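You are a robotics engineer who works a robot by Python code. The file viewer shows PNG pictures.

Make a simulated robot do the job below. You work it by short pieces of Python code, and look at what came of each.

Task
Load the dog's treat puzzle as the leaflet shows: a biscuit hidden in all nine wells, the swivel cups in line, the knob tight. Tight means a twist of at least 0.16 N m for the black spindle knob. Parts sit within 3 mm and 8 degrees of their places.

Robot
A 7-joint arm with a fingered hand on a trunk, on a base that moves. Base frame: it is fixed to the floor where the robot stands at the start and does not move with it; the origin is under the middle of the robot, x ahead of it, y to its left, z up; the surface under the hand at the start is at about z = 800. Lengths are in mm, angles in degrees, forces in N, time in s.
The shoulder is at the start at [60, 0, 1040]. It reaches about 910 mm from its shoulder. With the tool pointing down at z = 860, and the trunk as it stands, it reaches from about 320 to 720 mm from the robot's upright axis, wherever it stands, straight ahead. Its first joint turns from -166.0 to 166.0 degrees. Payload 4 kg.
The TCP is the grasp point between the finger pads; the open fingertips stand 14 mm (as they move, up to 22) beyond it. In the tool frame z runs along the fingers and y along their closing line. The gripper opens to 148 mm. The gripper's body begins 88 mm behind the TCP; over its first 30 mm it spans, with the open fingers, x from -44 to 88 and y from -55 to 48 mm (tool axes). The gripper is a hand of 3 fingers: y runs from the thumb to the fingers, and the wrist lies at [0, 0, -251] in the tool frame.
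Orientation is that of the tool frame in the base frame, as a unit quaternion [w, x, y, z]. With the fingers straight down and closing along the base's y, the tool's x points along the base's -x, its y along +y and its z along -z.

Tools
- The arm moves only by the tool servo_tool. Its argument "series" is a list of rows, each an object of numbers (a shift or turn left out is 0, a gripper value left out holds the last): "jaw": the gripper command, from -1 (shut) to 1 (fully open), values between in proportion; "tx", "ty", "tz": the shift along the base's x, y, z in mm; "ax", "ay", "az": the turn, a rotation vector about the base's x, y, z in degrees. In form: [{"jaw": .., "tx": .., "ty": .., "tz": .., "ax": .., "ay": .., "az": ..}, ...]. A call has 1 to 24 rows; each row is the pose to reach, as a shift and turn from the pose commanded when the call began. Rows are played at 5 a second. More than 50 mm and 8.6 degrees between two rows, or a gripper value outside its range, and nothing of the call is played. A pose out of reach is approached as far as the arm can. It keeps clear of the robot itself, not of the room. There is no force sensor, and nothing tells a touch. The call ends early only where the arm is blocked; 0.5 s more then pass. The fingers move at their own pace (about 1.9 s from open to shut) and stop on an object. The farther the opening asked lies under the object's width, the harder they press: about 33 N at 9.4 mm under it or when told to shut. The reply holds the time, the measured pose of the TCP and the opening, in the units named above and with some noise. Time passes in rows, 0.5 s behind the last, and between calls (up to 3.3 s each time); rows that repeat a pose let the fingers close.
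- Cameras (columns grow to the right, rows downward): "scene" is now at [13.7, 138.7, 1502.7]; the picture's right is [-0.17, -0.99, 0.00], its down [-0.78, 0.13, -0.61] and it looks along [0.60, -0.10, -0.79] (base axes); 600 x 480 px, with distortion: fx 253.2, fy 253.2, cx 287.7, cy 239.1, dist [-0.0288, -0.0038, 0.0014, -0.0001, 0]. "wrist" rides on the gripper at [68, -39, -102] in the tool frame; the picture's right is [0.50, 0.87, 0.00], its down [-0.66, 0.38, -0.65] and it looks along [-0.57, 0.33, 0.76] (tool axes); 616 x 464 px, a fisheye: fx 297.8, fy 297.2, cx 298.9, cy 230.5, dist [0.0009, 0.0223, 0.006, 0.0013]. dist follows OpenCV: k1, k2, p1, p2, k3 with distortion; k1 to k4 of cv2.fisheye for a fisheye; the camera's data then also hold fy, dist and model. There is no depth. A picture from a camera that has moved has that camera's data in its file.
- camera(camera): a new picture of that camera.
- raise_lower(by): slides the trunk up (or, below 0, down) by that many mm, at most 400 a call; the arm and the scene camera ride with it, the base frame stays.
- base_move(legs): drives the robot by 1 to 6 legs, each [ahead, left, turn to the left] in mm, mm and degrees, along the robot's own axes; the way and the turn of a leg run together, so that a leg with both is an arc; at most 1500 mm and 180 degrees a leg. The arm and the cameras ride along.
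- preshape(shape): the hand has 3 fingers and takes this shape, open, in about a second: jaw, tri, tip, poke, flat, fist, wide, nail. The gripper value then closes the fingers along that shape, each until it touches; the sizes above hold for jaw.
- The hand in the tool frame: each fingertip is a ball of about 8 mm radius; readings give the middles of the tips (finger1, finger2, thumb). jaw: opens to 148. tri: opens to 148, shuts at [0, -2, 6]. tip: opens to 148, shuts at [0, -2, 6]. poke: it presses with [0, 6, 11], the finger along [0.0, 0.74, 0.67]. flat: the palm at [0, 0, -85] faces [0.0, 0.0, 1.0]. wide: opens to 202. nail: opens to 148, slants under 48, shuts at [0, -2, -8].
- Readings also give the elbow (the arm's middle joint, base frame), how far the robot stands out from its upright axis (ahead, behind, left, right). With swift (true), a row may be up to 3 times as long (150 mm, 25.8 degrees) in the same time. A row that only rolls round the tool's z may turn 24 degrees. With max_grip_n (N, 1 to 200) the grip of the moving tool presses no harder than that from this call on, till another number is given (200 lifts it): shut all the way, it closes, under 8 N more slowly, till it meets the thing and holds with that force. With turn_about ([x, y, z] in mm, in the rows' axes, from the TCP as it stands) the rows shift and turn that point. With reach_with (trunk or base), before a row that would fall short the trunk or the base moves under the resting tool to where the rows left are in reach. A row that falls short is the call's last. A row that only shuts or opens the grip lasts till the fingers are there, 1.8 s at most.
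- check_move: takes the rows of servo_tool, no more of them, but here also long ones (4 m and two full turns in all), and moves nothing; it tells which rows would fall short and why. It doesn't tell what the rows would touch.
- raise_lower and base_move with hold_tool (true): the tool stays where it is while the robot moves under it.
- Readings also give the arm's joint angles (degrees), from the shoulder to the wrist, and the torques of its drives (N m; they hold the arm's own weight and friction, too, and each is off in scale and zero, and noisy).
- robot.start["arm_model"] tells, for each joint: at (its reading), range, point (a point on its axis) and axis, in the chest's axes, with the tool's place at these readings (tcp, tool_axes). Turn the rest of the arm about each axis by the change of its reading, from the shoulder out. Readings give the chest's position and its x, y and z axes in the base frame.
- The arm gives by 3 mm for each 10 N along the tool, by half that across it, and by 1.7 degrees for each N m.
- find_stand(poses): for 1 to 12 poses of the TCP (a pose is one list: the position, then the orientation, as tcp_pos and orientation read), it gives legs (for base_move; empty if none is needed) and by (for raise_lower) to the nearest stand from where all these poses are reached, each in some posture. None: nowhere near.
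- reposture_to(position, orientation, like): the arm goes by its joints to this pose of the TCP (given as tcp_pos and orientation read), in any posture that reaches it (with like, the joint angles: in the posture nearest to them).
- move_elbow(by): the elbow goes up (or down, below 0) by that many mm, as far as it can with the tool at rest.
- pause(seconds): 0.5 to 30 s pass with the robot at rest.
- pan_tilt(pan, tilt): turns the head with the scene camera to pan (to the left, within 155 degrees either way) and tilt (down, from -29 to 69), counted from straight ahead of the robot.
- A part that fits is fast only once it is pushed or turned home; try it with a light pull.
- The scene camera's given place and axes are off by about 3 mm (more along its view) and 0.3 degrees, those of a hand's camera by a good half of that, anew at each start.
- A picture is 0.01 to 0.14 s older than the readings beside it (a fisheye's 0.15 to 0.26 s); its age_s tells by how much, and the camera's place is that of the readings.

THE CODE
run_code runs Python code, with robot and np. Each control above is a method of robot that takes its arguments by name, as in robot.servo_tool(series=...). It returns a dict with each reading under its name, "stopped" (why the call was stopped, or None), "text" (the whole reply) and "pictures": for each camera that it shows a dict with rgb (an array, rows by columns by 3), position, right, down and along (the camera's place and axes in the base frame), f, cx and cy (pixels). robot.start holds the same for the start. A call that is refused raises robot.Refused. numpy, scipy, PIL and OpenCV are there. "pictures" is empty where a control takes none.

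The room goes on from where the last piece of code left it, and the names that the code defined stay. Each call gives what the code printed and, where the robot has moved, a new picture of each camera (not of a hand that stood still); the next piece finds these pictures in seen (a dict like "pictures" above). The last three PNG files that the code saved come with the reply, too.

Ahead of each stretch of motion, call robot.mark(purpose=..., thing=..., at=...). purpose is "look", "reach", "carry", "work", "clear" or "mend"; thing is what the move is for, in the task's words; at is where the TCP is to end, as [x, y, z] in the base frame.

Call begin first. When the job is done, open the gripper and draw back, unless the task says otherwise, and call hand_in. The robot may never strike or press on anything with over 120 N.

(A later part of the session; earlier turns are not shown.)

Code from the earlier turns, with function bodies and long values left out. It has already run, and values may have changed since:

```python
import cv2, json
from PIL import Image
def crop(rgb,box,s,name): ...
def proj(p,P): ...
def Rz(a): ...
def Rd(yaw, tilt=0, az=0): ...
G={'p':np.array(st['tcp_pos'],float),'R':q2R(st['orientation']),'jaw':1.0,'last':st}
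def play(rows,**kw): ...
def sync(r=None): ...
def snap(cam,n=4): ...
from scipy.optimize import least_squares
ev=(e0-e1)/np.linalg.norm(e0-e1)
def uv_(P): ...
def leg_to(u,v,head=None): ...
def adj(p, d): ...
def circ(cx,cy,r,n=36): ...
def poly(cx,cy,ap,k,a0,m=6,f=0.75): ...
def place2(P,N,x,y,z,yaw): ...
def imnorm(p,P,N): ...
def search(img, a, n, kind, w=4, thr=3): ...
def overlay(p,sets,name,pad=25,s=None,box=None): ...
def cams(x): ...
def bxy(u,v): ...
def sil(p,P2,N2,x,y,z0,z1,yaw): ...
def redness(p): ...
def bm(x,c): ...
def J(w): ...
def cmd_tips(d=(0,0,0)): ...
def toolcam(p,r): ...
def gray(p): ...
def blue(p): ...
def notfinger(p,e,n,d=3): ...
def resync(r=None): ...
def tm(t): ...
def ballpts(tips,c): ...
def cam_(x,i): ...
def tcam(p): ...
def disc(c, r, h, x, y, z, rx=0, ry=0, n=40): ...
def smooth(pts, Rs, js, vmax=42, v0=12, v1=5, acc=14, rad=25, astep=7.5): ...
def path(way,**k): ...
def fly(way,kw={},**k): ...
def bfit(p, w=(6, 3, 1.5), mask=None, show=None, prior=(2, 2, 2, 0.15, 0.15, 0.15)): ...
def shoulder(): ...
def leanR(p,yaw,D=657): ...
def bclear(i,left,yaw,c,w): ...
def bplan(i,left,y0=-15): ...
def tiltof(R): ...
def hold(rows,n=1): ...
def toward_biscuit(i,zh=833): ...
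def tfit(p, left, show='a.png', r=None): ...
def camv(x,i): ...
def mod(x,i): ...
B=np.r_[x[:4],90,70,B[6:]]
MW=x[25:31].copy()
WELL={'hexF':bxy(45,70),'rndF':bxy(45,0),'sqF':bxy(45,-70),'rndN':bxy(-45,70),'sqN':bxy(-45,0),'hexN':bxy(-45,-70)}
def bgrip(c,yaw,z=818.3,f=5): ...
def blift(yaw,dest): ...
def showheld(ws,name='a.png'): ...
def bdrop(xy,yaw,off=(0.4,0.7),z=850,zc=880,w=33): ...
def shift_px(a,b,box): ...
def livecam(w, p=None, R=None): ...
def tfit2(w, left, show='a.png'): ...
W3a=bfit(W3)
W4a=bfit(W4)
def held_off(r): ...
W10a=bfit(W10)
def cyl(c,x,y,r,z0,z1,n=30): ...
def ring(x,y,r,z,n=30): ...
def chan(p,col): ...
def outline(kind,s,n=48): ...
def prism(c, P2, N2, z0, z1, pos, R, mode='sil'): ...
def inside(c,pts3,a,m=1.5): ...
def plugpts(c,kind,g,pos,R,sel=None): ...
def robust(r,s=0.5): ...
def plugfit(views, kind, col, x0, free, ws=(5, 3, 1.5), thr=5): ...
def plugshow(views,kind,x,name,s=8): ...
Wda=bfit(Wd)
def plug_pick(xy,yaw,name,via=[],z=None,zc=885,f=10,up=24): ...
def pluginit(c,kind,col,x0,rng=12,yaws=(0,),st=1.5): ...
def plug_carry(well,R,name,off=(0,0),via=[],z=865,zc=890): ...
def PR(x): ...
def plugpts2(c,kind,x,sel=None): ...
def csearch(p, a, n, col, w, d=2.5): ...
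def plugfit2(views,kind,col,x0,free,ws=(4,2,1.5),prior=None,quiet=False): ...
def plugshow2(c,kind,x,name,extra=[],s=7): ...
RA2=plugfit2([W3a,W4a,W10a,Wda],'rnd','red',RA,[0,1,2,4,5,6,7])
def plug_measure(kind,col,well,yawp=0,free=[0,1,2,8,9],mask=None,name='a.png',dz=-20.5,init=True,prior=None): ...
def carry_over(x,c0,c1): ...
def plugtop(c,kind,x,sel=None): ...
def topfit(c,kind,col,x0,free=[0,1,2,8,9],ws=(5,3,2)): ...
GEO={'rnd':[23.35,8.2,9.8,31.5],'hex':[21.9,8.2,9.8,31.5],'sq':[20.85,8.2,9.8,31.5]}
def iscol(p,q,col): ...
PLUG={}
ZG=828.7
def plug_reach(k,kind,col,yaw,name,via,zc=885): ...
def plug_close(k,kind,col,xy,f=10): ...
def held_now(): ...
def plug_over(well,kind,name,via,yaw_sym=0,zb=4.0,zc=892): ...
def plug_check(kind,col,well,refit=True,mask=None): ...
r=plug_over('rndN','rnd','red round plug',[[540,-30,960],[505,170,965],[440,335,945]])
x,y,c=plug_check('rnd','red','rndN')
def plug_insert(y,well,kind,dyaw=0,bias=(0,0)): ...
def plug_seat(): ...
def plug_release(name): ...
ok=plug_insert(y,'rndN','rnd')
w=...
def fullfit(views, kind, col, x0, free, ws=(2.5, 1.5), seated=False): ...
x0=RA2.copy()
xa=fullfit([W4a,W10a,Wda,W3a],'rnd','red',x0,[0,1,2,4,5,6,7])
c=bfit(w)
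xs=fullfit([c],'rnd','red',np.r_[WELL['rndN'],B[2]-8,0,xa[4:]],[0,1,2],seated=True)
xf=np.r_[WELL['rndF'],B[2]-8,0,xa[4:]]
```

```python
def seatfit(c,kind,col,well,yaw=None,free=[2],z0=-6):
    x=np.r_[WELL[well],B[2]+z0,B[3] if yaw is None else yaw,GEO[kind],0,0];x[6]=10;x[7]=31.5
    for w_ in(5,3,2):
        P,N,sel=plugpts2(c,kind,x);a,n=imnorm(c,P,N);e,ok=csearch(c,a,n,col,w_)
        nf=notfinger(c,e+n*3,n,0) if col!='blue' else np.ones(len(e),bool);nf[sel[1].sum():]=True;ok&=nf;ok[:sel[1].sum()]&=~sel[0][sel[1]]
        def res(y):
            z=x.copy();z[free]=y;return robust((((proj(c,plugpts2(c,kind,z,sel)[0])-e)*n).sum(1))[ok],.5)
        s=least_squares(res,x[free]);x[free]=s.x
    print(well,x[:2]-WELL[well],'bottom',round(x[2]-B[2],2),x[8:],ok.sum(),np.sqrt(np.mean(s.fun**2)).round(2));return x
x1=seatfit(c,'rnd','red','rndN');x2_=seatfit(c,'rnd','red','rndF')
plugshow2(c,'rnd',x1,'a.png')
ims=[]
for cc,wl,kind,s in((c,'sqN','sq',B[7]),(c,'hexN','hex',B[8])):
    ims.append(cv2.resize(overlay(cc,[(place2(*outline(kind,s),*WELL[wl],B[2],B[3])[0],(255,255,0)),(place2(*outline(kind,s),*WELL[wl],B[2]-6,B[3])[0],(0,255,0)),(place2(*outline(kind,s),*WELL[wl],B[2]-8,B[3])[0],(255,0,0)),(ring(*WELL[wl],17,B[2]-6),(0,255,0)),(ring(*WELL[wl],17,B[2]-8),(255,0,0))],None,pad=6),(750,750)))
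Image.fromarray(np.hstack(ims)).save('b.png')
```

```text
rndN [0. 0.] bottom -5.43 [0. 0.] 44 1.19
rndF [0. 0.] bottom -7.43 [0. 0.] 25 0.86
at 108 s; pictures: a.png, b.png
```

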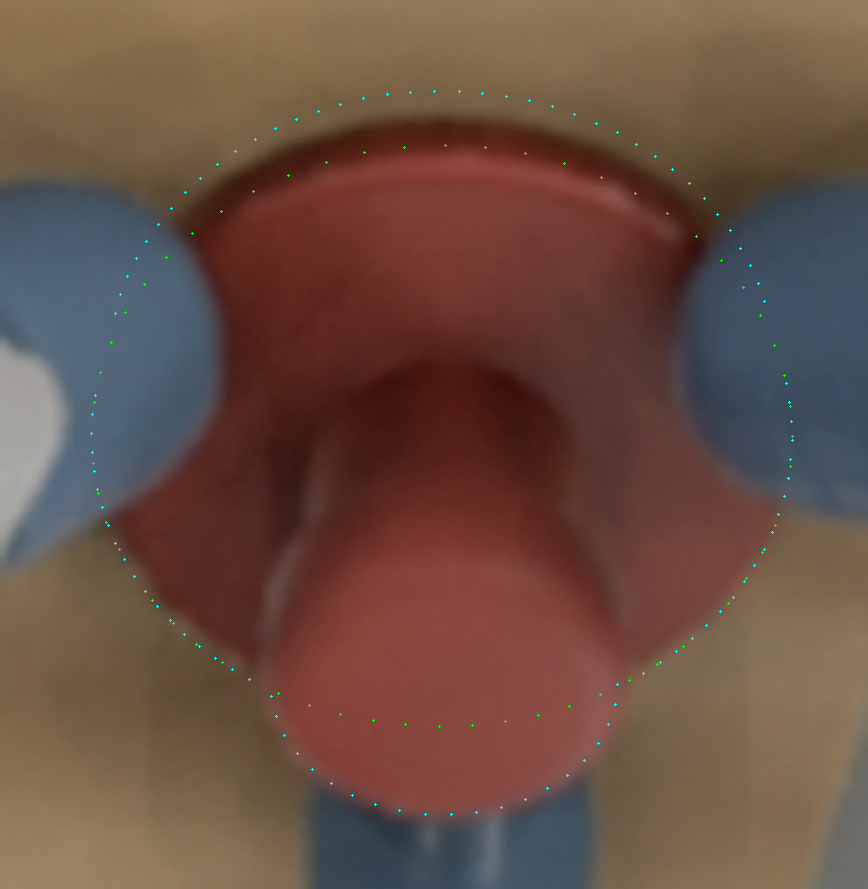

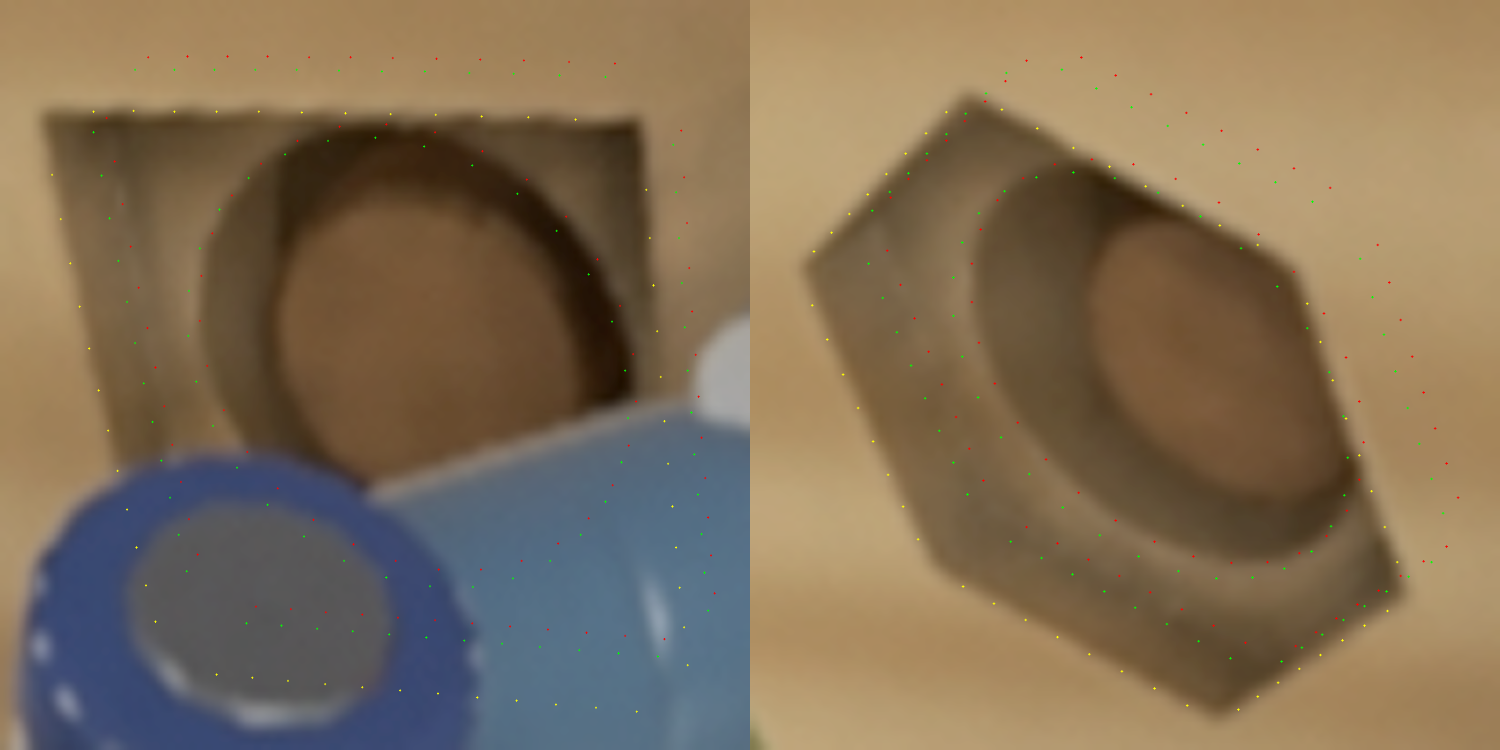

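```python
robot.mark(purpose='work',thing='red round plug',at=[*G['p'][:2],848])
p=G['p'].copy();R=G['R']
r=play([(p+[0,0,5],R,J(35)),(p+[0,0,5],R,J(23))]);w=snap('wrist',3);c=bfit(w)
x1=seatfit(c,'rnd','red','rndN');x1=seatfit(c,'rnd','red','rndN',free=[2,8,9]);plugshow2(c,'rnd',x1,'a.png')
```

```text
t 109.4 tcp [391.0, 414.8, 854.6] err [-0.3 -0.8 -0.4] rot err [ 0.1 -0.   0.1] w 23.6 stopped None 
   q [-21.4, -4.2, 18.0, 126.5, 1.5, 57.4, -11.8] tq [-0.18, -7.0, -0.45, -3.94, 0.11, 0.02, -0.01]
board fit n 147 med 0.14 shift [-0.47 -0.43 -0.15] turn [ 0.03 -0.09 -0.13]
rndN [0. 0.] bottom -6.36 [0. 0.] 25 0.7
rndN [0. 0.] bottom -5.98 [ 0.2  -1.01] 25 0.55
at 109 s; pictures: scene, wrist, a.png
```

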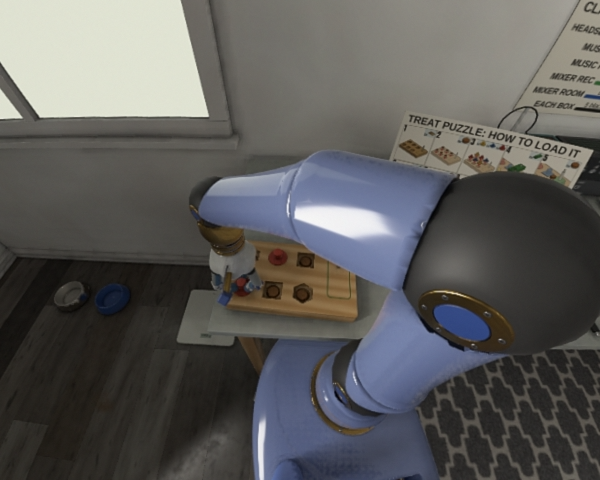

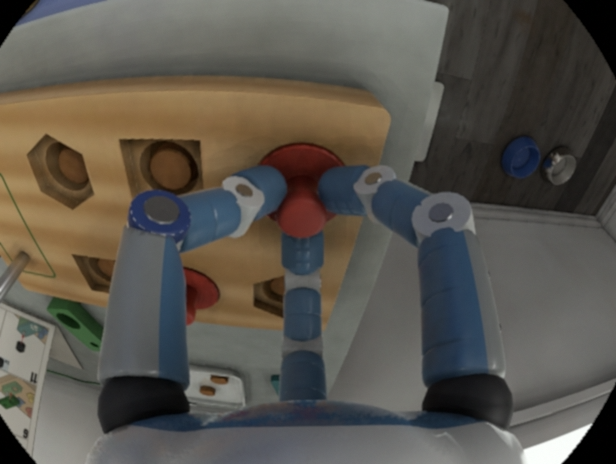

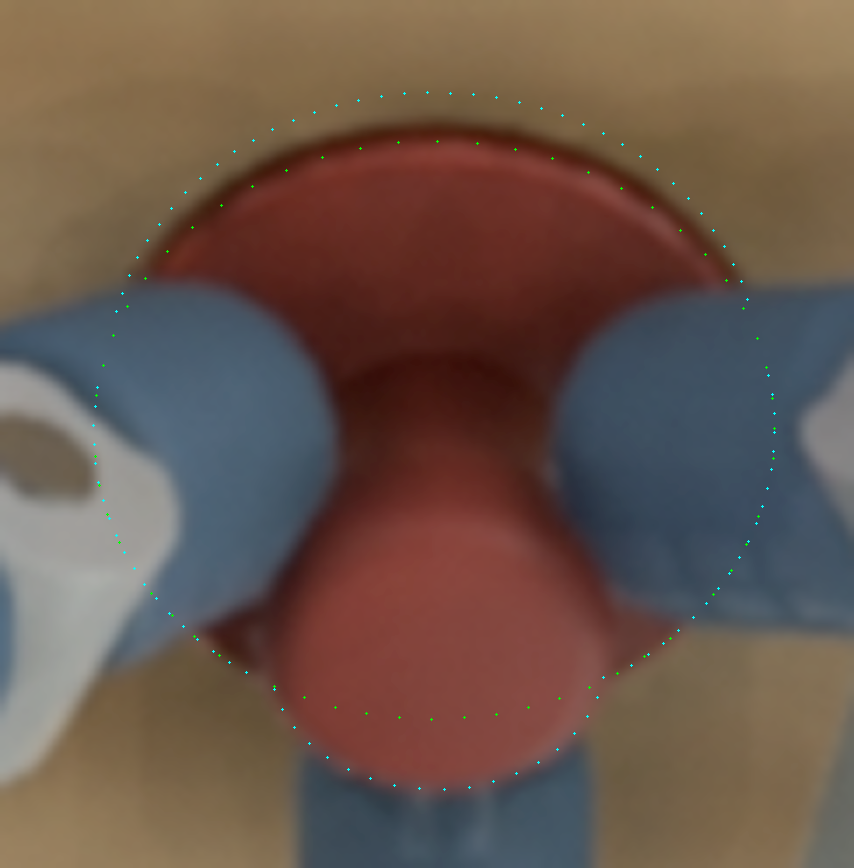

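```python
e=np.r_[p[:2],848.3]
r=play([(e+[0,0,2],R,J(23)),(e,R,J(23)),(e+[0,0,4],R,J(23)),(e+[0,0,5],R,J(33))])
print(PLUG['yelA'][:4])
# hexagon corners point along its yaw; camera looks along hand yaw + 30
xy=plug_reach('yelA','hex','yellow',PLUG['yelA'][3]-30,'yellow hexagon plug',[([p[0],p[1],895],),([440,335,950],),([505,150,960],),([527,-60,940],)])
print(G['last']['elbow'])
```

```text
t 110.7 tcp [391.0, 417.1, 851.7] err [-0.3  1.5 -1.6] rot err [ 0.1 -0.   0.1] w 25.3 stopped None 
   q [-21.4, -3.9, 18.0, 126.6, 1.4, 57.0, -11.8] tq [-0.02, -7.12, -0.42, -3.82, 0.08, 0.05, -0.01]
[ 530.14 -159.94  800.1    13.03]
t 115.3 tcp [530.4, -159.8, 830.6] err [0.3 0.1 0.4] rot err [0.  0.1 0.1] w 36.9 stopped None 
   q [22.9, 20.1, -66.3, 115.2, 21.6, 58.4, -143.0] tq [-0.44, -9.38, -2.66, -3.58, -0.05, -0.06, 0.04]
hex [ 529.37 -160.24  800.42   13.02   21.9     8.2     9.8    31.5     0.      0.  ] [35] rms 0.75 sd [0.18 0.07 0.24 0.52]
plug from the hand [-0.78 -0.3 ] less bias [-2.24 -0.64]
[416.5, 109.3, 1213.4]
at 115 s; pictures: scene, wrist, a.png
```

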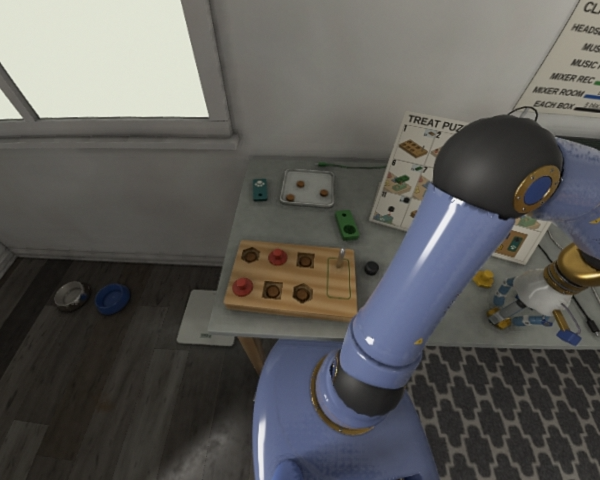

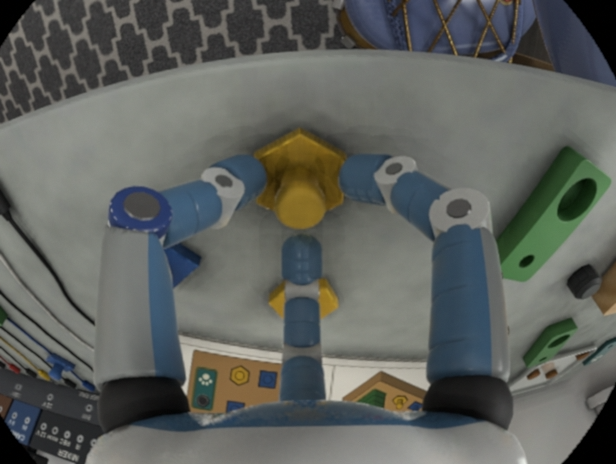

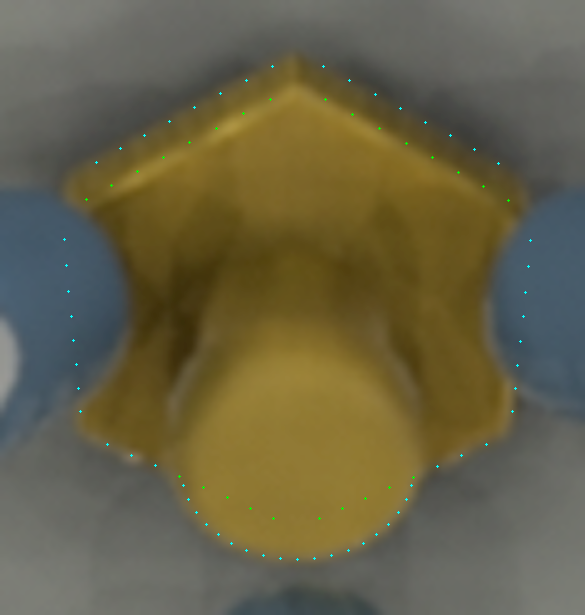

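```python
x=plug_close('yelA','hex','yellow',xy+[0.5,0])
```

```text
t 117.1 tcp [528.5, -161.1, 828.3] err [ 0.1 -0.5 -0.4] rot err [-0.1  0.1  0.1] w 17.2 stopped None 
   q [23.1, 20.0, -66.3, 115.5, 21.6, 58.0, -143.3] tq [-0.09, -8.85, -2.85, -3.89, 0.03, 0.01, -0.04]
[[13.6, 7.5, 5.0], [-12.1, 6.8, 5.1], [0.2, -14.4, 4.9]]
hex [ 529.01 -160.34  806.32   11.86   21.9     8.2     9.8    31.5    -1.82    0.49] [32] rms 0.8 sd [0.16 0.18 0.35 0.53 0.42 0.73]
in hand [  0.61   0.24 -22.38]
at 117 s; pictures: scene, wrist, b.png
```

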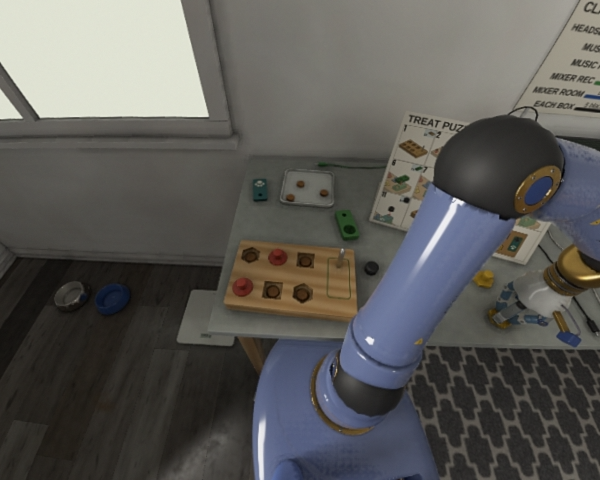

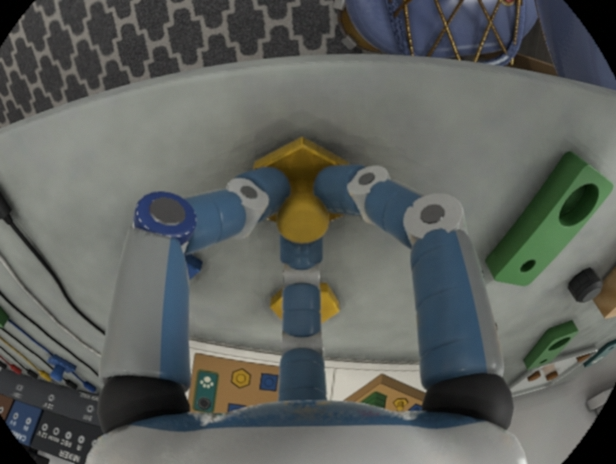

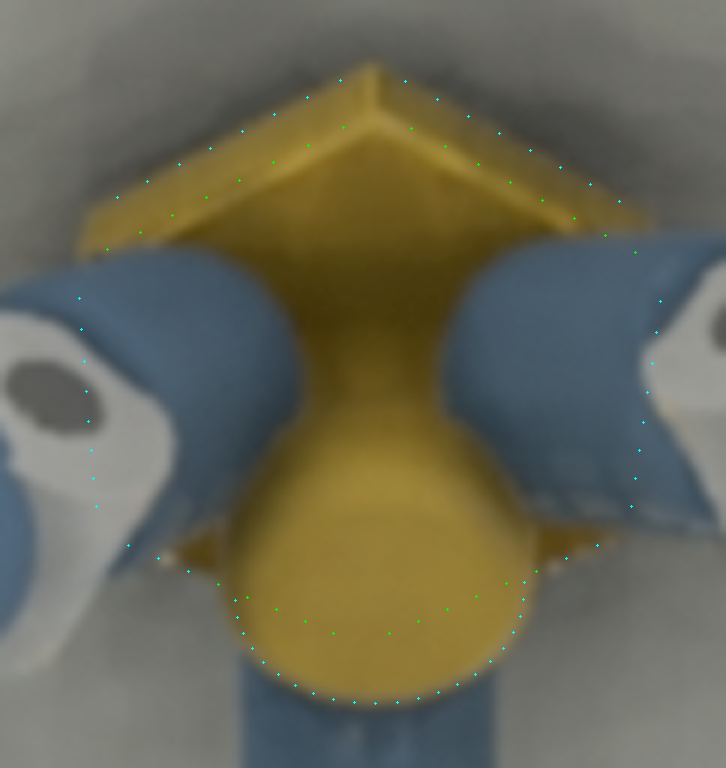

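```python
def outline(kind,s,n=48):
    if kind=='rnd':return circ(0,0,s,n)
    if kind=='hex':return poly(0,0,s,6,30,16,.85)
    if kind=='sq':return poly(0,0,s,4,0,24,.9)
x,c0=G['held'];x=plugfit2([c0],'hex','yellow',x,[0,1,2,3,8,9],ws=(1.5,1.5),prior={8:(0,1),9:(0,1)});G['held']=(x,c0)
r=plug_over('hexF','hex','yellow hexagon plug',[[527,-100,945],[510,150,965],[490,330,950]]);print(r['elbow'])
x,y,c=plug_check('hex','yellow','hexF')
```

```text
hex [ 529.1  -160.35  806.12   12.02   21.9     8.2     9.8    31.5    -1.83    0.7 ] [45] rms 0.77 sd [0.14 0.15 0.22 0.45 0.36 0.47]
yaw -16.968181445492082 -> -15.332006082118626
t 122.0 tcp [480.0, 437.5, 860.9] err [0.8 0.1 0.7] rot err [ 0.4  0.1 -0.2] w 17.3 stopped None 
   q [-15.4, 5.3, 13.3, 115.2, -1.1, 59.5, -15.5] tq [0.01, -10.65, -0.15, -3.87, 0.19, 0.0, -0.07]
[326.5, 182.2, 1237.0]
board fit n 118 med 0.16 shift [-1.61 -0.74 -0.41] turn [ 0.04 -0.07  0.04]
carried over [-0.11  0.87  3.52] yaw -0.15 tilt [-1.38  0.69] hand off commanded [-0.4   0.05  0.19]
refit        [-0.01  0.94  4.44] yaw 0.62 tilt [-0.25 -0.2 ] 39
at 122 s; pictures: scene, wrist, a.png
```

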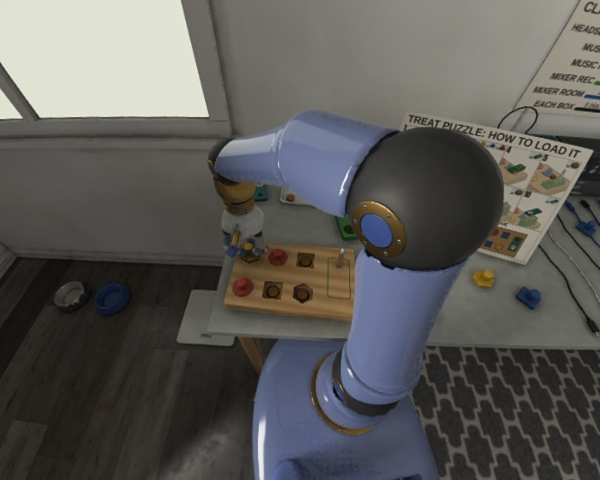

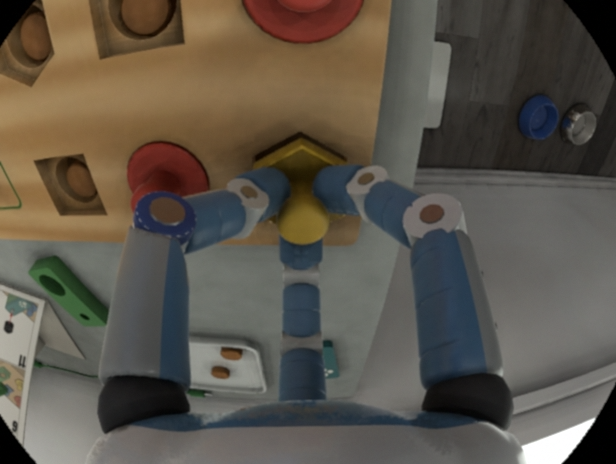

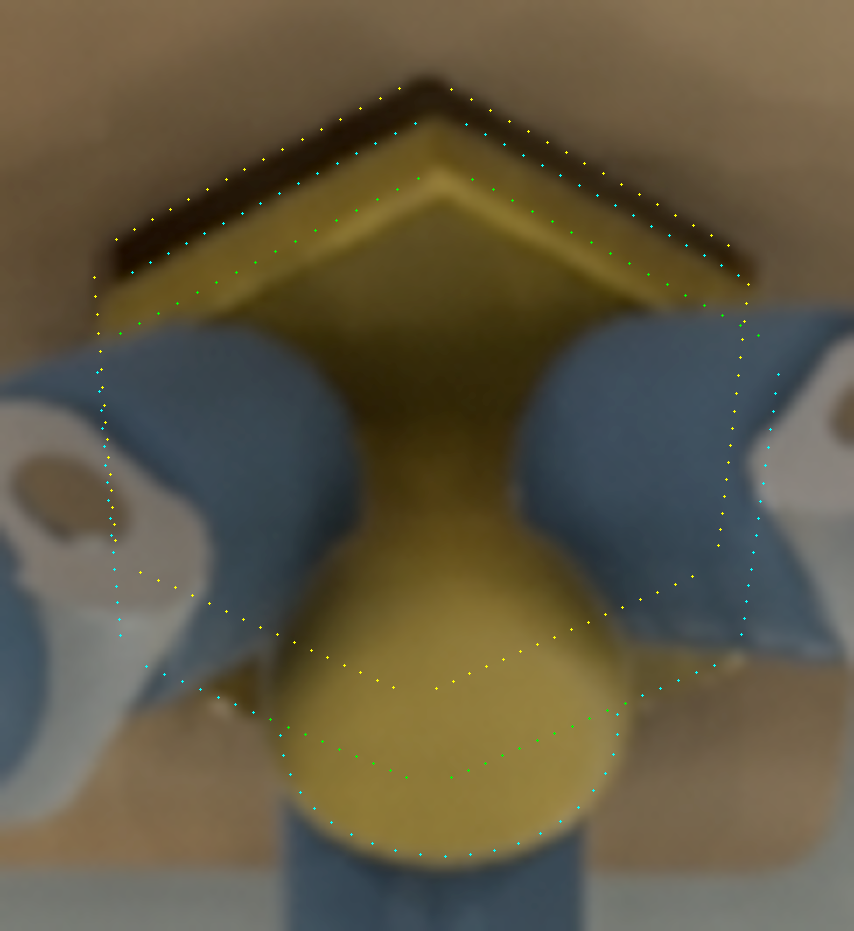

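```python
def plug_release(name):
    p=np.r_[G['p'][:2],849.];R=G['R'];robot.mark(purpose='clear',thing=name,at=list(p+[0,0,45]))
    r=play([(p,R,-1),(p+[0,0,.5],R,J(26)),(p+[0,0,4],R,J(35)),(p+[0,0,18],R,J(35)),(p+[0,0,36],R,J(35)),(p+[0,0,45],R,J(35))]);w=snap('wrist',2);crop(w['rgb'],(215,80,390,240),5,'c.png');return w
ok=plug_insert(y,'hexF','hex',dyaw=-0.3)
if ok:
    w=plug_release('yellow hexagon plug');c=bfit(w,w=(10,6,3,1.5),prior=(4,4,4,.15,.15,.15));x1=seatfit(c,'hex','yellow','hexF')
```

```text
t 123.2 tcp [478.1, 435.4, 852.1] err [-1.1 -1.  -0.2] rot err [0.2 0.1 0.1] w 17.2 stopped None 
   q [-15.4, 5.7, 13.3, 116.3, -1.2, 57.9, -15.4] tq [0.12, -9.96, -0.27, -3.83, 0.08, 0.03, 0.0]
board fit n 107 med 0.21 shift [ 0.03 -1.13  1.12] turn [ 0.08 -0.02  0.  ]
held up by 0.1 [-0.56 -0.58  0.56] [[12.1, 6.9, 5.3], [-12.1, 6.8, 5.1], [0.2, -14.4, 4.9]]
t 123.9 tcp [479.7, 435.9, 850.2] err [ 0.5 -0.5  3.2] rot err [ 0.6 -0.1  0. ] w 17.2 stopped None 
   q [-15.4, 5.8, 13.3, 116.6, -1.3, 57.3, -15.4] tq [-0.2, -6.48, -0.31, -2.29, 0.07, -0.25, -0.01]
seated at 850.2
t 126.1 tcp [480.4, 435.5, 895.6] err [ 1.2 -0.9  1.6] rot err [0.4 0.1 0.1] w 35.1 stopped None 
   q [-15.1, 2.9, 13.2, 111.5, -0.4, 65.5, -16.3] tq [0.05, -8.88, -0.31, -4.25, 0.05, 0.07, 0.02]
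board fit n 144 med 0.16 shift [-1.99  0.23 -2.24] turn [ 0.09 -0.07  0.08]
hexF [0. 0.] bottom -6.18 [0. 0.] 53 1.02
at 126 s; pictures: scene, wrist, c.png
```

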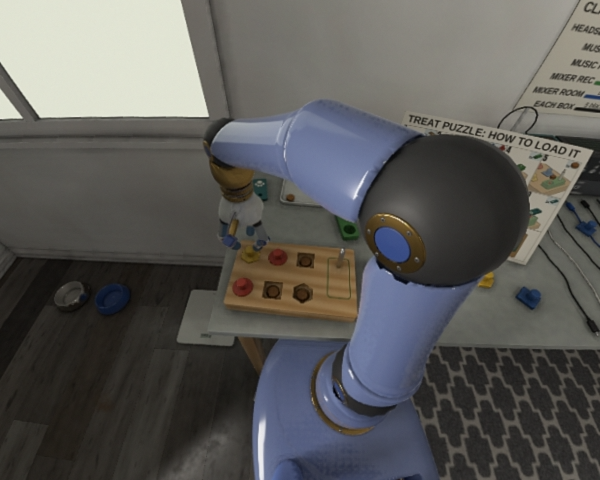

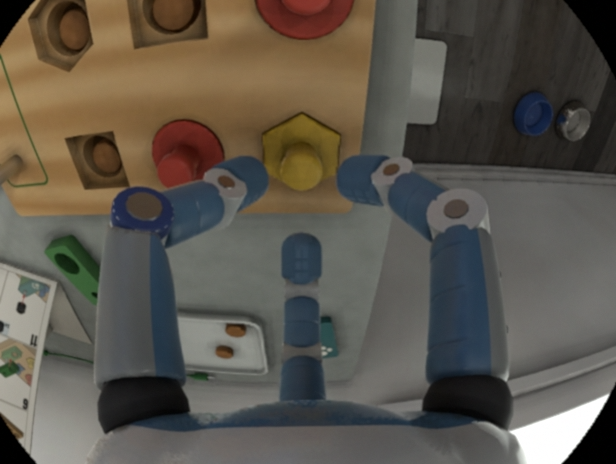

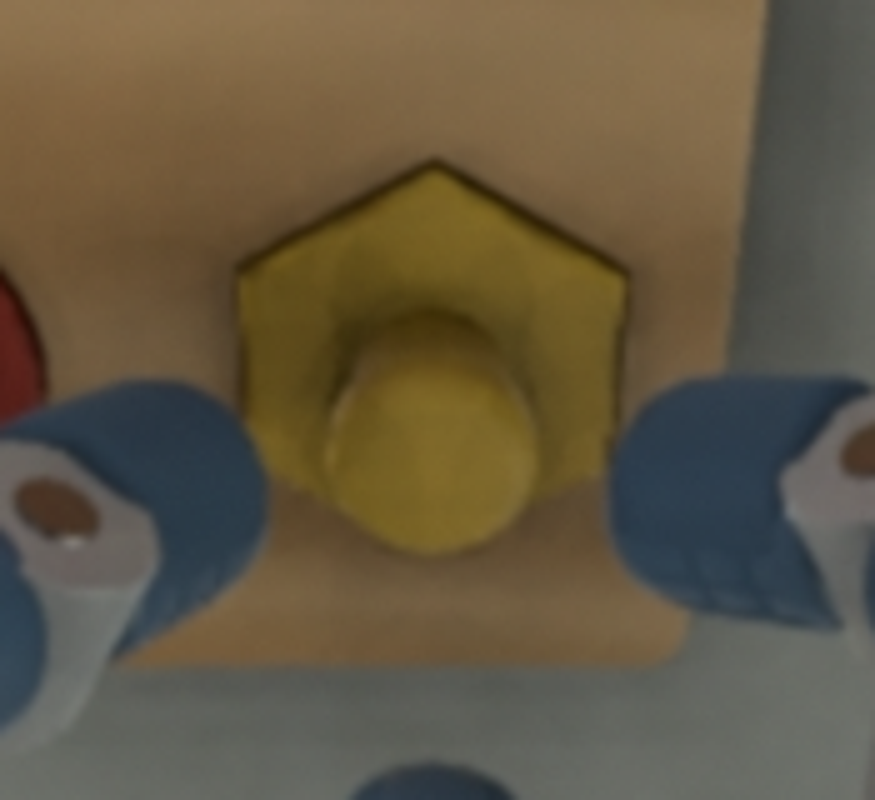

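```python
print(PLUG['yelB'][:4],uv_(PLUG['yelB'][:3]))
yawB=PLUG['yelB'][3]-30
robot.mark(purpose='reach',thing='yellow hexagon plug',at=[*PLUG['yelB'][:2],ZG])
p=G['p'].copy();tgt=np.r_[PLUG['yelB'][:2]+325*ev,960]
r=fly([(p+[10,-40,60],),(tgt,Rd(yawB),J(37))],rad=25,v1=8)
L=leg_to(250,-300);print(L)
r=robot.base_move(legs=[L]);print(r['text']);sync(r);resync(r);print(uv_(np.array(r['robot x, y, heading'])))
```

```text
[ 630.02 -134.89  800.56  -22.8 ] [[ 560.9 -317.1  800.6]]
t 128.6 tcp [531.7, 175.3, 960.3] err [-1.1  0.1  0.3] rot err [0.3 0.  0.1] w 36.6 stopped None 
   q [5.4, -18.9, -10.4, 120.3, -3.2, 78.3, -22.3] tq [-0.17, -4.08, -0.13, -4.11, 0.0, 0.02, -0.03]
[-68.81997822863667, -318.4815944637599, 0.0]
clock: 131.3
tcp_pos: [633.7, -137.0, 958.7]
orientation: [-0.002, 0.443, 0.897, 0.001]
gripper_width: 36.6
shape: jaw
fingertips: [[22.4, 13.1, 5.9], [-22.3, 12.8, 6.1], [-0.3, -26.4, 6.1]]
joint angles: [5.4, -18.9, -10.4, 120.4, -3.2, 78.2, -22.3]
joint torques: [0.24, -3.47, 0.07, -4.31, 0.11, 0.09, -0.1]
elbow: [319.6, -221.0, 1233.7]
trunk travel left (down, up): [-340.0, 250.0]
robot x, y, heading: [331.4, -215.0, 29.9]
stands out: [348.0, 323.0, 325.0, 293.0]
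chest position: [334.8, -212.5, 911.1]
chest axes: [[0.8687, 0.4953, 0.0], [-0.4953, 0.8687, 0.0003], [0.0001, -0.0003, 1.0]]
head pan, tilt: [-9.6, 52.4]
commanded [ 632.71 -137.07  964.3 ] measured [633.7, -137.0, 958.7]
[[ 251.9 -304.3   29.9]]
at 131 s; pictures: scene, wrist
```

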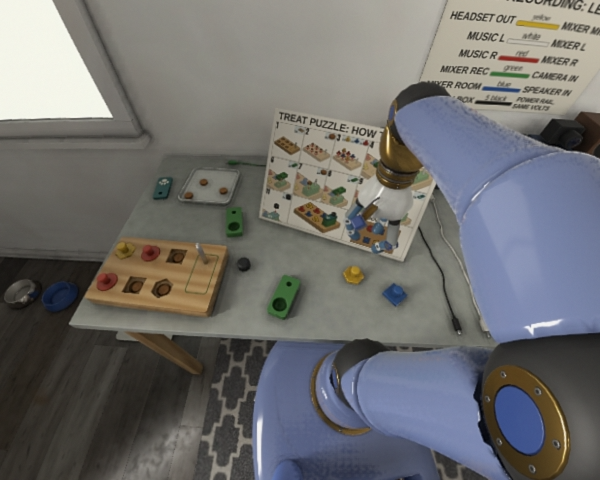

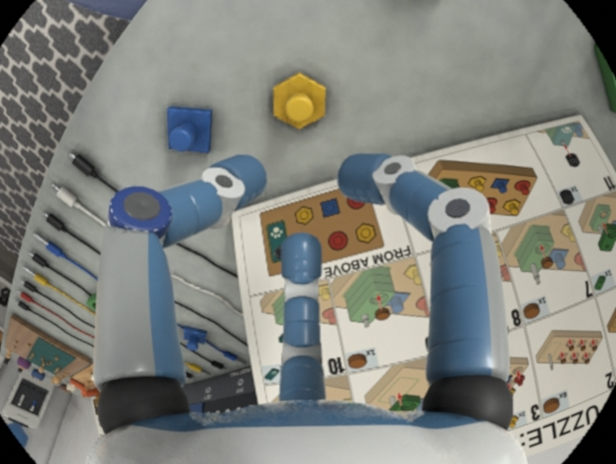

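```python
w=snap('wrist',3);c=adj(w,MW)
for k,kind,col in(('yelB','hex','yellow'),('blueA','sq','blue')):
    x=pluginit(c,kind,col,np.r_[PLUG[k][:2],800.5,PLUG[k][3],GEO[kind]],5,(-4,0,4),st=1);PLUG[k]=plugfit2([c],kind,col,x,[0,1,3])
G['p']=G['p']+[0.3,0.6,0]
xy=plug_reach('yelB','hex','yellow',PLUG['yelB'][3]-30,'yellow hexagon plug',[])
```

```text
hex [ 631.29 -135.53  800.5   -22.9    21.9     8.2     9.8    31.5     0.      0.  ] [96] rms 0.69 sd [0.06 0.06 0.37]
sq [ 612.84 -240.13  800.5   -32.35   20.85    8.2     9.8    31.5     0.      0.  ] [72] rms 0.81 sd [0.08 0.08 0.33]
t 133.0 tcp [631.1, -135.4, 830.9] err [-0.2  0.1  0.7] rot err [0.1 0.2 0.3] w 36.6 stopped None 
   q [5.4, -11.4, -12.1, 138.5, -2.8, 52.7, -23.4] tq [0.11, -4.79, -0.37, -3.74, 0.0, 0.14, -0.08]
hex [ 629.75 -134.66  800.99  -23.21   21.9     8.2     9.8    31.5     0.      0.  ] [66] rms 0.79 sd [0.09 0.06 0.15 0.29]
plug from the hand [-1.54  0.87] less bias [-2.92  1.45]
at 133 s; pictures: scene, wrist, a.png
```

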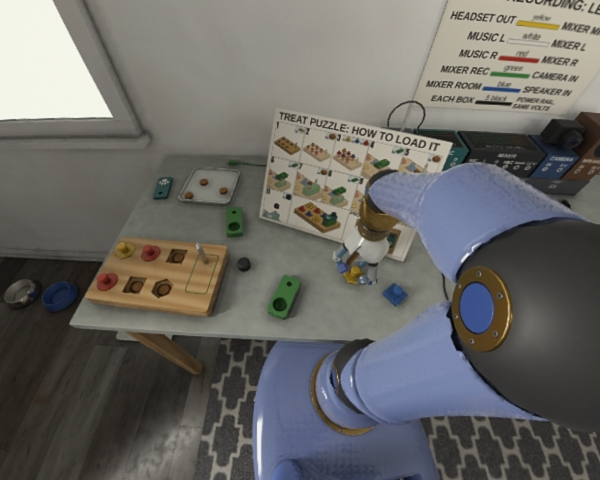

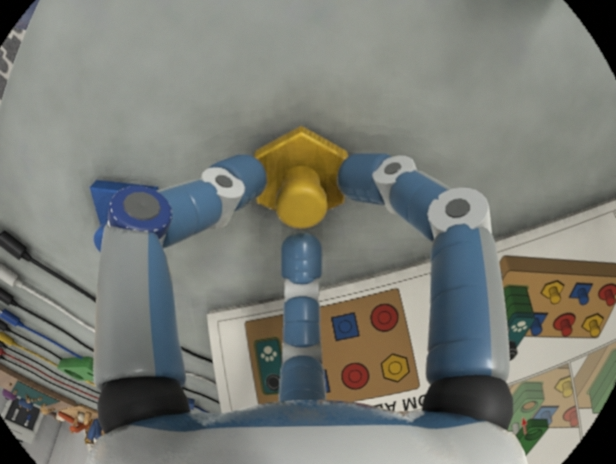

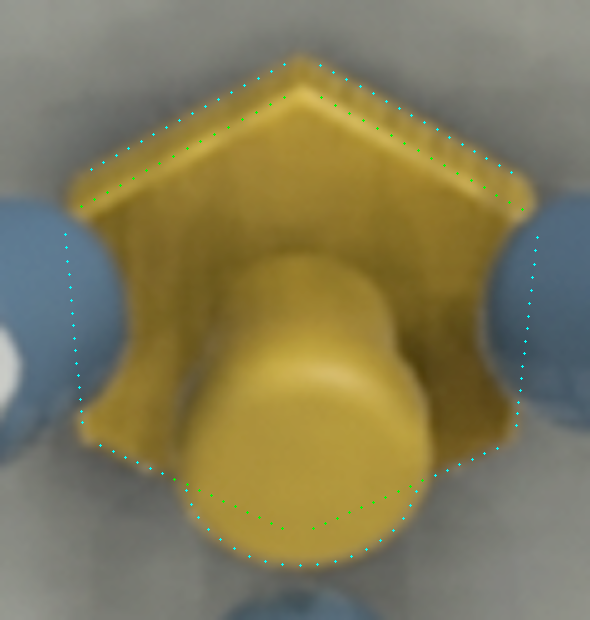

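```python
x=plug_close('yelB','hex','yellow',xy+[0.7,-0.3])
x,c0=G['held'];x=plugfit2([c0],'hex','yellow',x,[0,1,2,3,8,9],ws=(1.5,1.5),prior={8:(0,1),9:(0,1)});G['held']=(x,c0)
assert abs(x[2]-G['p'][2]+22.5)<2 and abs(G['last']['gripper_width']-17.5)<2
r=plug_over('hexN','hex','yellow hexagon plug',[[600,-70,925],[470,160,945]]);print(r['elbow'])
x,y,c=plug_check('hex','yellow','hexN')
```

```text
t 134.5 tcp [628.5, -135.2, 828.5] err [-0.6 -0.8 -0.2] rot err [ 0.   0.  -0.2] w 16.3 stopped None 
   q [5.4, -11.6, -11.8, 139.0, -2.8, 52.4, -22.5] tq [0.14, -4.95, -0.21, -3.9, 0.1, 0.05, 0.02]
[[13.8, 6.8, 6.4], [-11.8, 6.9, 4.9], [0.8, -15.5, 4.2]]
hex [ 629.64 -134.77  805.44  -23.91   21.9     8.2     9.8    31.5    -1.07    0.94] [57] rms 0.57 sd [0.09 0.09 0.21 0.32 0.27 0.39]
in hand [  0.57  -0.39 -23.26]
hex [ 629.65 -134.73  805.48  -23.87   21.9     8.2     9.8    31.5    -0.96    0.83] [57] rms 0.6 sd [0.09 0.09 0.21 0.32 0.26 0.38]
yaw -52.90306122133278 -> -15.372026088693879
t 138.6 tcp [425.2, 281.6, 859.2] err [ 0.4  1.4 -1.6] rot err [-0.1 -0.1 -0.3] w 16.4 stopped None 
   q [-30.9, 24.0, 32.4, 93.1, -13.9, 67.1, 21.9] tq [-0.12, -14.88, 1.38, -3.95, 0.11, -0.02, -0.06]
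[447.1, -29.7, 1200.6]
board fit n 131 med 0.18 shift [ 0.15  1.29 -0.43] turn [-0.16 -0.14 -0.04]
carried over [0.2  0.62 2.52] yaw -0.32 tilt [-1.54 -0.21] hand off commanded [-0.84  1.64 -0.96]
refit        [0.47 0.66 3.32] yaw 0.24 tilt [-1.97 -0.74] 49
at 139 s; pictures: scene, wrist, b.png, a.png
```

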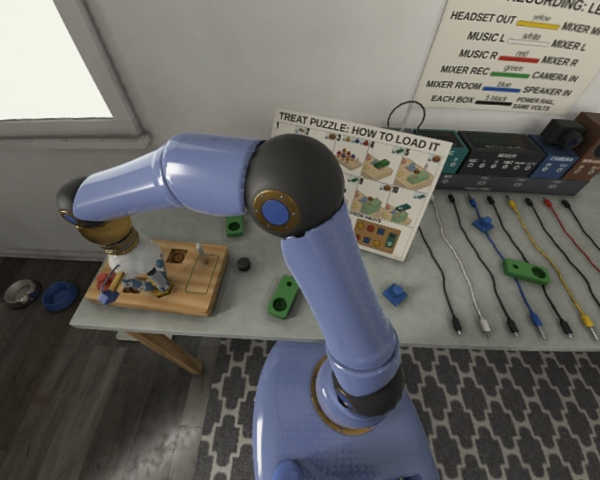

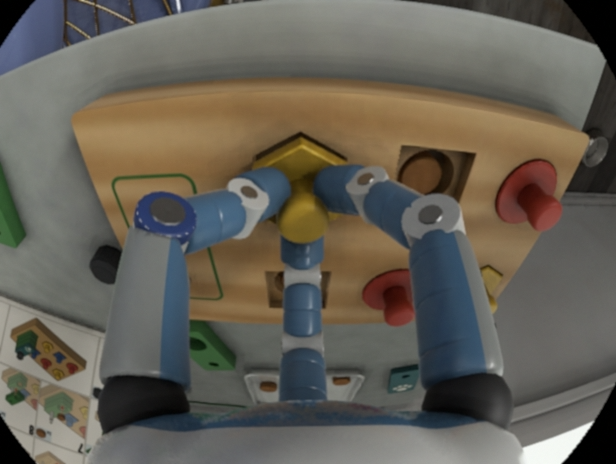

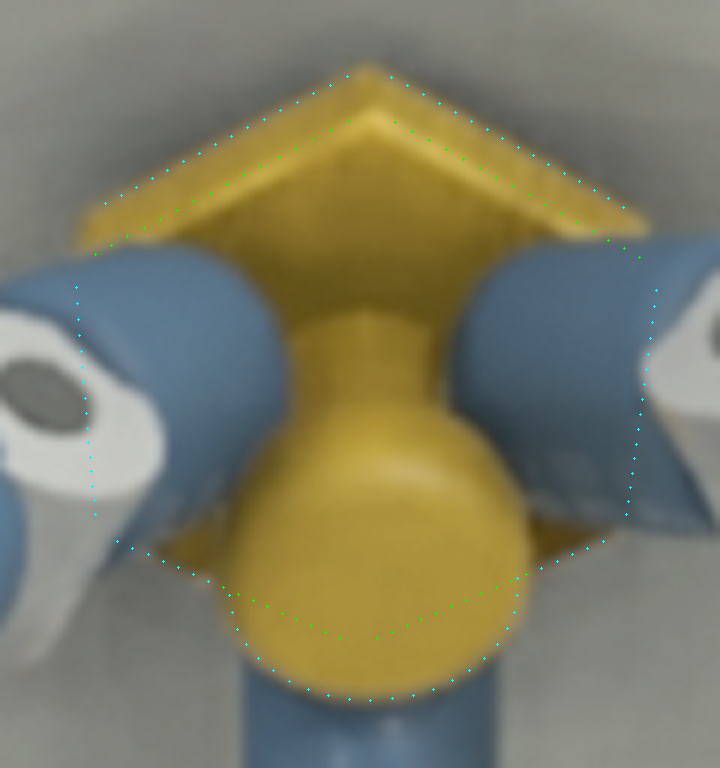

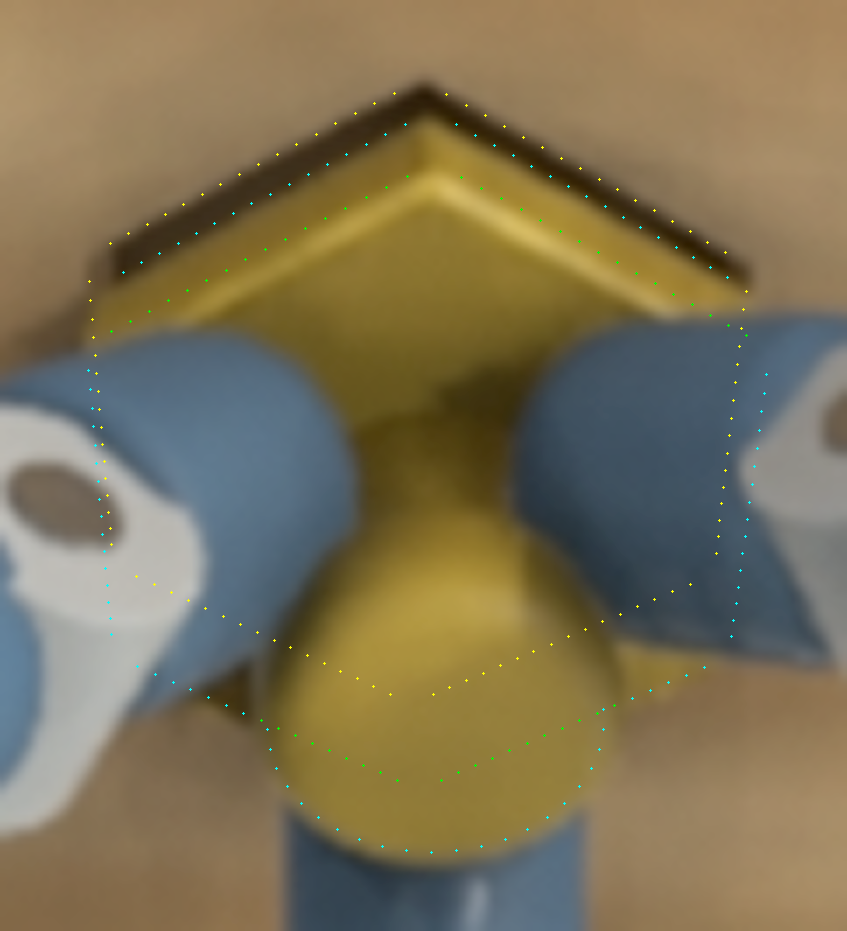

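```python
ok=plug_insert(y,'hexN','hex',dyaw=0)
if ok:
    w=plug_release('yellow hexagon plug');c=bfit(w,w=(10,6,3,1.5),prior=(4,4,4,.15,.15,.15));x1=seatfit(c,'hex','yellow','hexN')
```

```text
t 139.7 tcp [423.5, 279.6, 855.4] err [-0.8  0.   1.4] rot err [-0.1 -0.1 -0.3] w 16.7 stopped None 
   q [-31.1, 24.3, 32.3, 93.9, -14.1, 66.0, 22.2] tq [-0.05, -14.53, 1.36, -4.23, 0.08, 0.02, 0.0]
board fit n 126 med 0.17 shift [-0.11  0.63  2.34] turn [-0.17 -0.15 -0.03]
held up by 1.3 [-0.84  1.54  1.43] [[12.8, 7.3, 5.2], [-11.8, 6.9, 4.9], [0.8, -15.5, 4.2]]
t 140.4 tcp [425.1, 279.9, 850.1] err [0.8 0.3 3.1] rot err [-0.  -0.2 -0.3] w 17.3 stopped None 
   q [-31.1, 24.4, 32.2, 94.6, -14.3, 65.1, 22.3] tq [-0.5, -9.38, 0.61, -2.05, 0.09, -0.14, 0.0]
seated at 850.1
t 142.6 tcp [425.1, 278.8, 894.5] err [ 0.8 -0.8  0.5] rot err [-0.2 -0.1 -0.1] w 35.4 stopped None 
   q [-30.8, 22.1, 32.8, 89.5, -12.5, 72.2, 20.8] tq [-0.4, -13.27, 1.23, -4.57, 0.06, 0.15, 0.04]
board fit n 132 med 0.17 shift [-0.72 -0.23 -2.27] turn [-0.08 -0.04 -0.05]
hexN [0. 0.] bottom -7.26 [0. 0.] 51 1.26
at 143 s; pictures: scene, wrist, c.png
```

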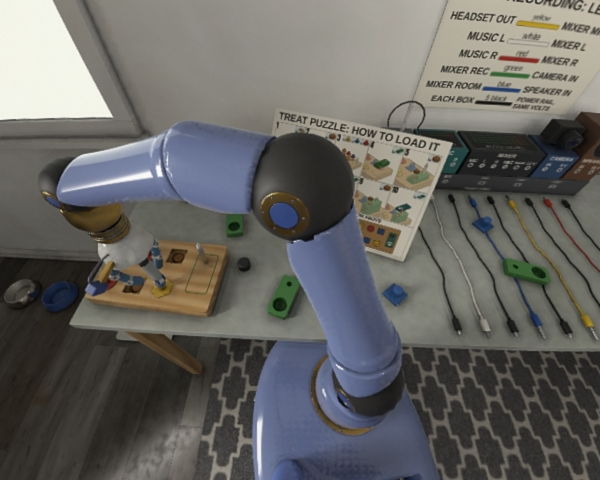

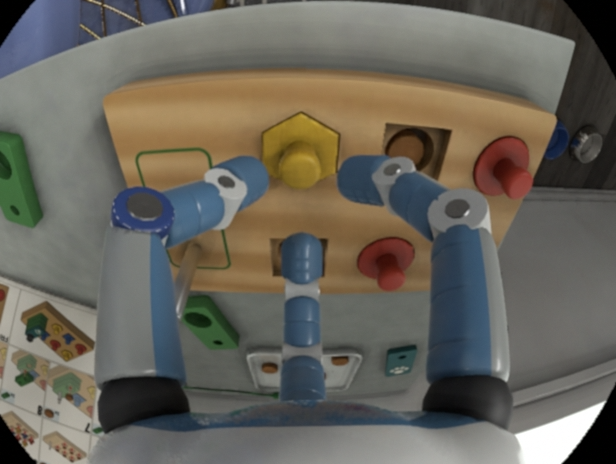

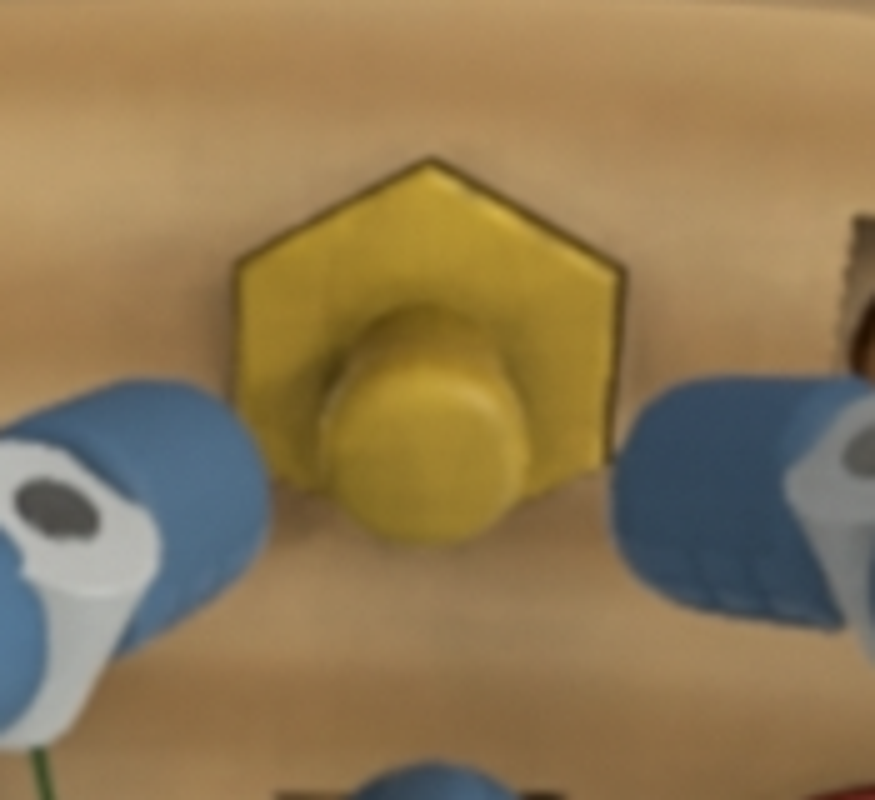

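```python
def plugfit2(views,kind,col,x0,free,ws=(4,2,1.5),prior=None,quiet=False):
    x=np.r_[x0,np.zeros(10-len(x0))].astype(float)
    for w in ws:
        obs=[]
        for c in views:
            P,N,sel=plugpts2(c,kind,x);a,n=imnorm(c,P,N);e,ok=csearch(c,a,n,col,w)
            nf=notfinger(c,e+n*3.5,n,0);nf[sel[1].sum():]=True;obs.append((e,n,ok&nf,sel))
        def res(y):
            z=x.copy();z[free]=y
            r=robust(np.concatenate([(((proj(c,plugpts2(c,kind,z,sel)[0])-e)*n).sum(1))[ok] for c,(e,n,ok,sel) in zip(views,obs)]),0.4)
            return r if prior is None else np.r_[r,[(z[k]-m)/s for k,(m,s) in prior.items()]]
        s=least_squares(res,x[free]);x[free]=s.x
    sd=np.sqrt(np.diag(np.linalg.pinv(s.jac.T@s.jac)))
    if not quiet:print(kind,x,[int(o[2].sum()) for o in obs],'rms',np.sqrt(np.mean(s.fun**2)).round(2),'sd',sd)
    G['obs']=obs;return x
Sb=snap('scene',4)
PLUG['blueA'][:2]+=[-1.5,0.8]
xy=plug_reach('blueA','sq','blue',PLUG['blueA'][3]+15,'blue square plug',[([445,215,945],),([560,-120,930],)])
print(G['last']['elbow'])
```

```text
t 147.4 tcp [610.9, -239.5, 829.3] err [-0.4 -0.2 -0.9] rot err [0.  0.  0.2] w 36.8 stopped None 
   q [-37.0, -39.7, -59.0, 141.3, -36.6, 66.8, -41.7] tq [0.22, 4.62, 2.94, -3.35, 0.0, 0.06, 0.04]
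sq [ 607.48 -238.69  804.65  -31.94   20.85    8.2     9.8    31.5     0.      0.  ] [22] rms 0.41 sd [1.14 0.25 1.31 1.36]
plug from the hand [-3.85  0.63] less bias [-5.32  0.3 ]
[330.0, -378.8, 1175.9]
at 147 s; pictures: scene, wrist, a.png
```

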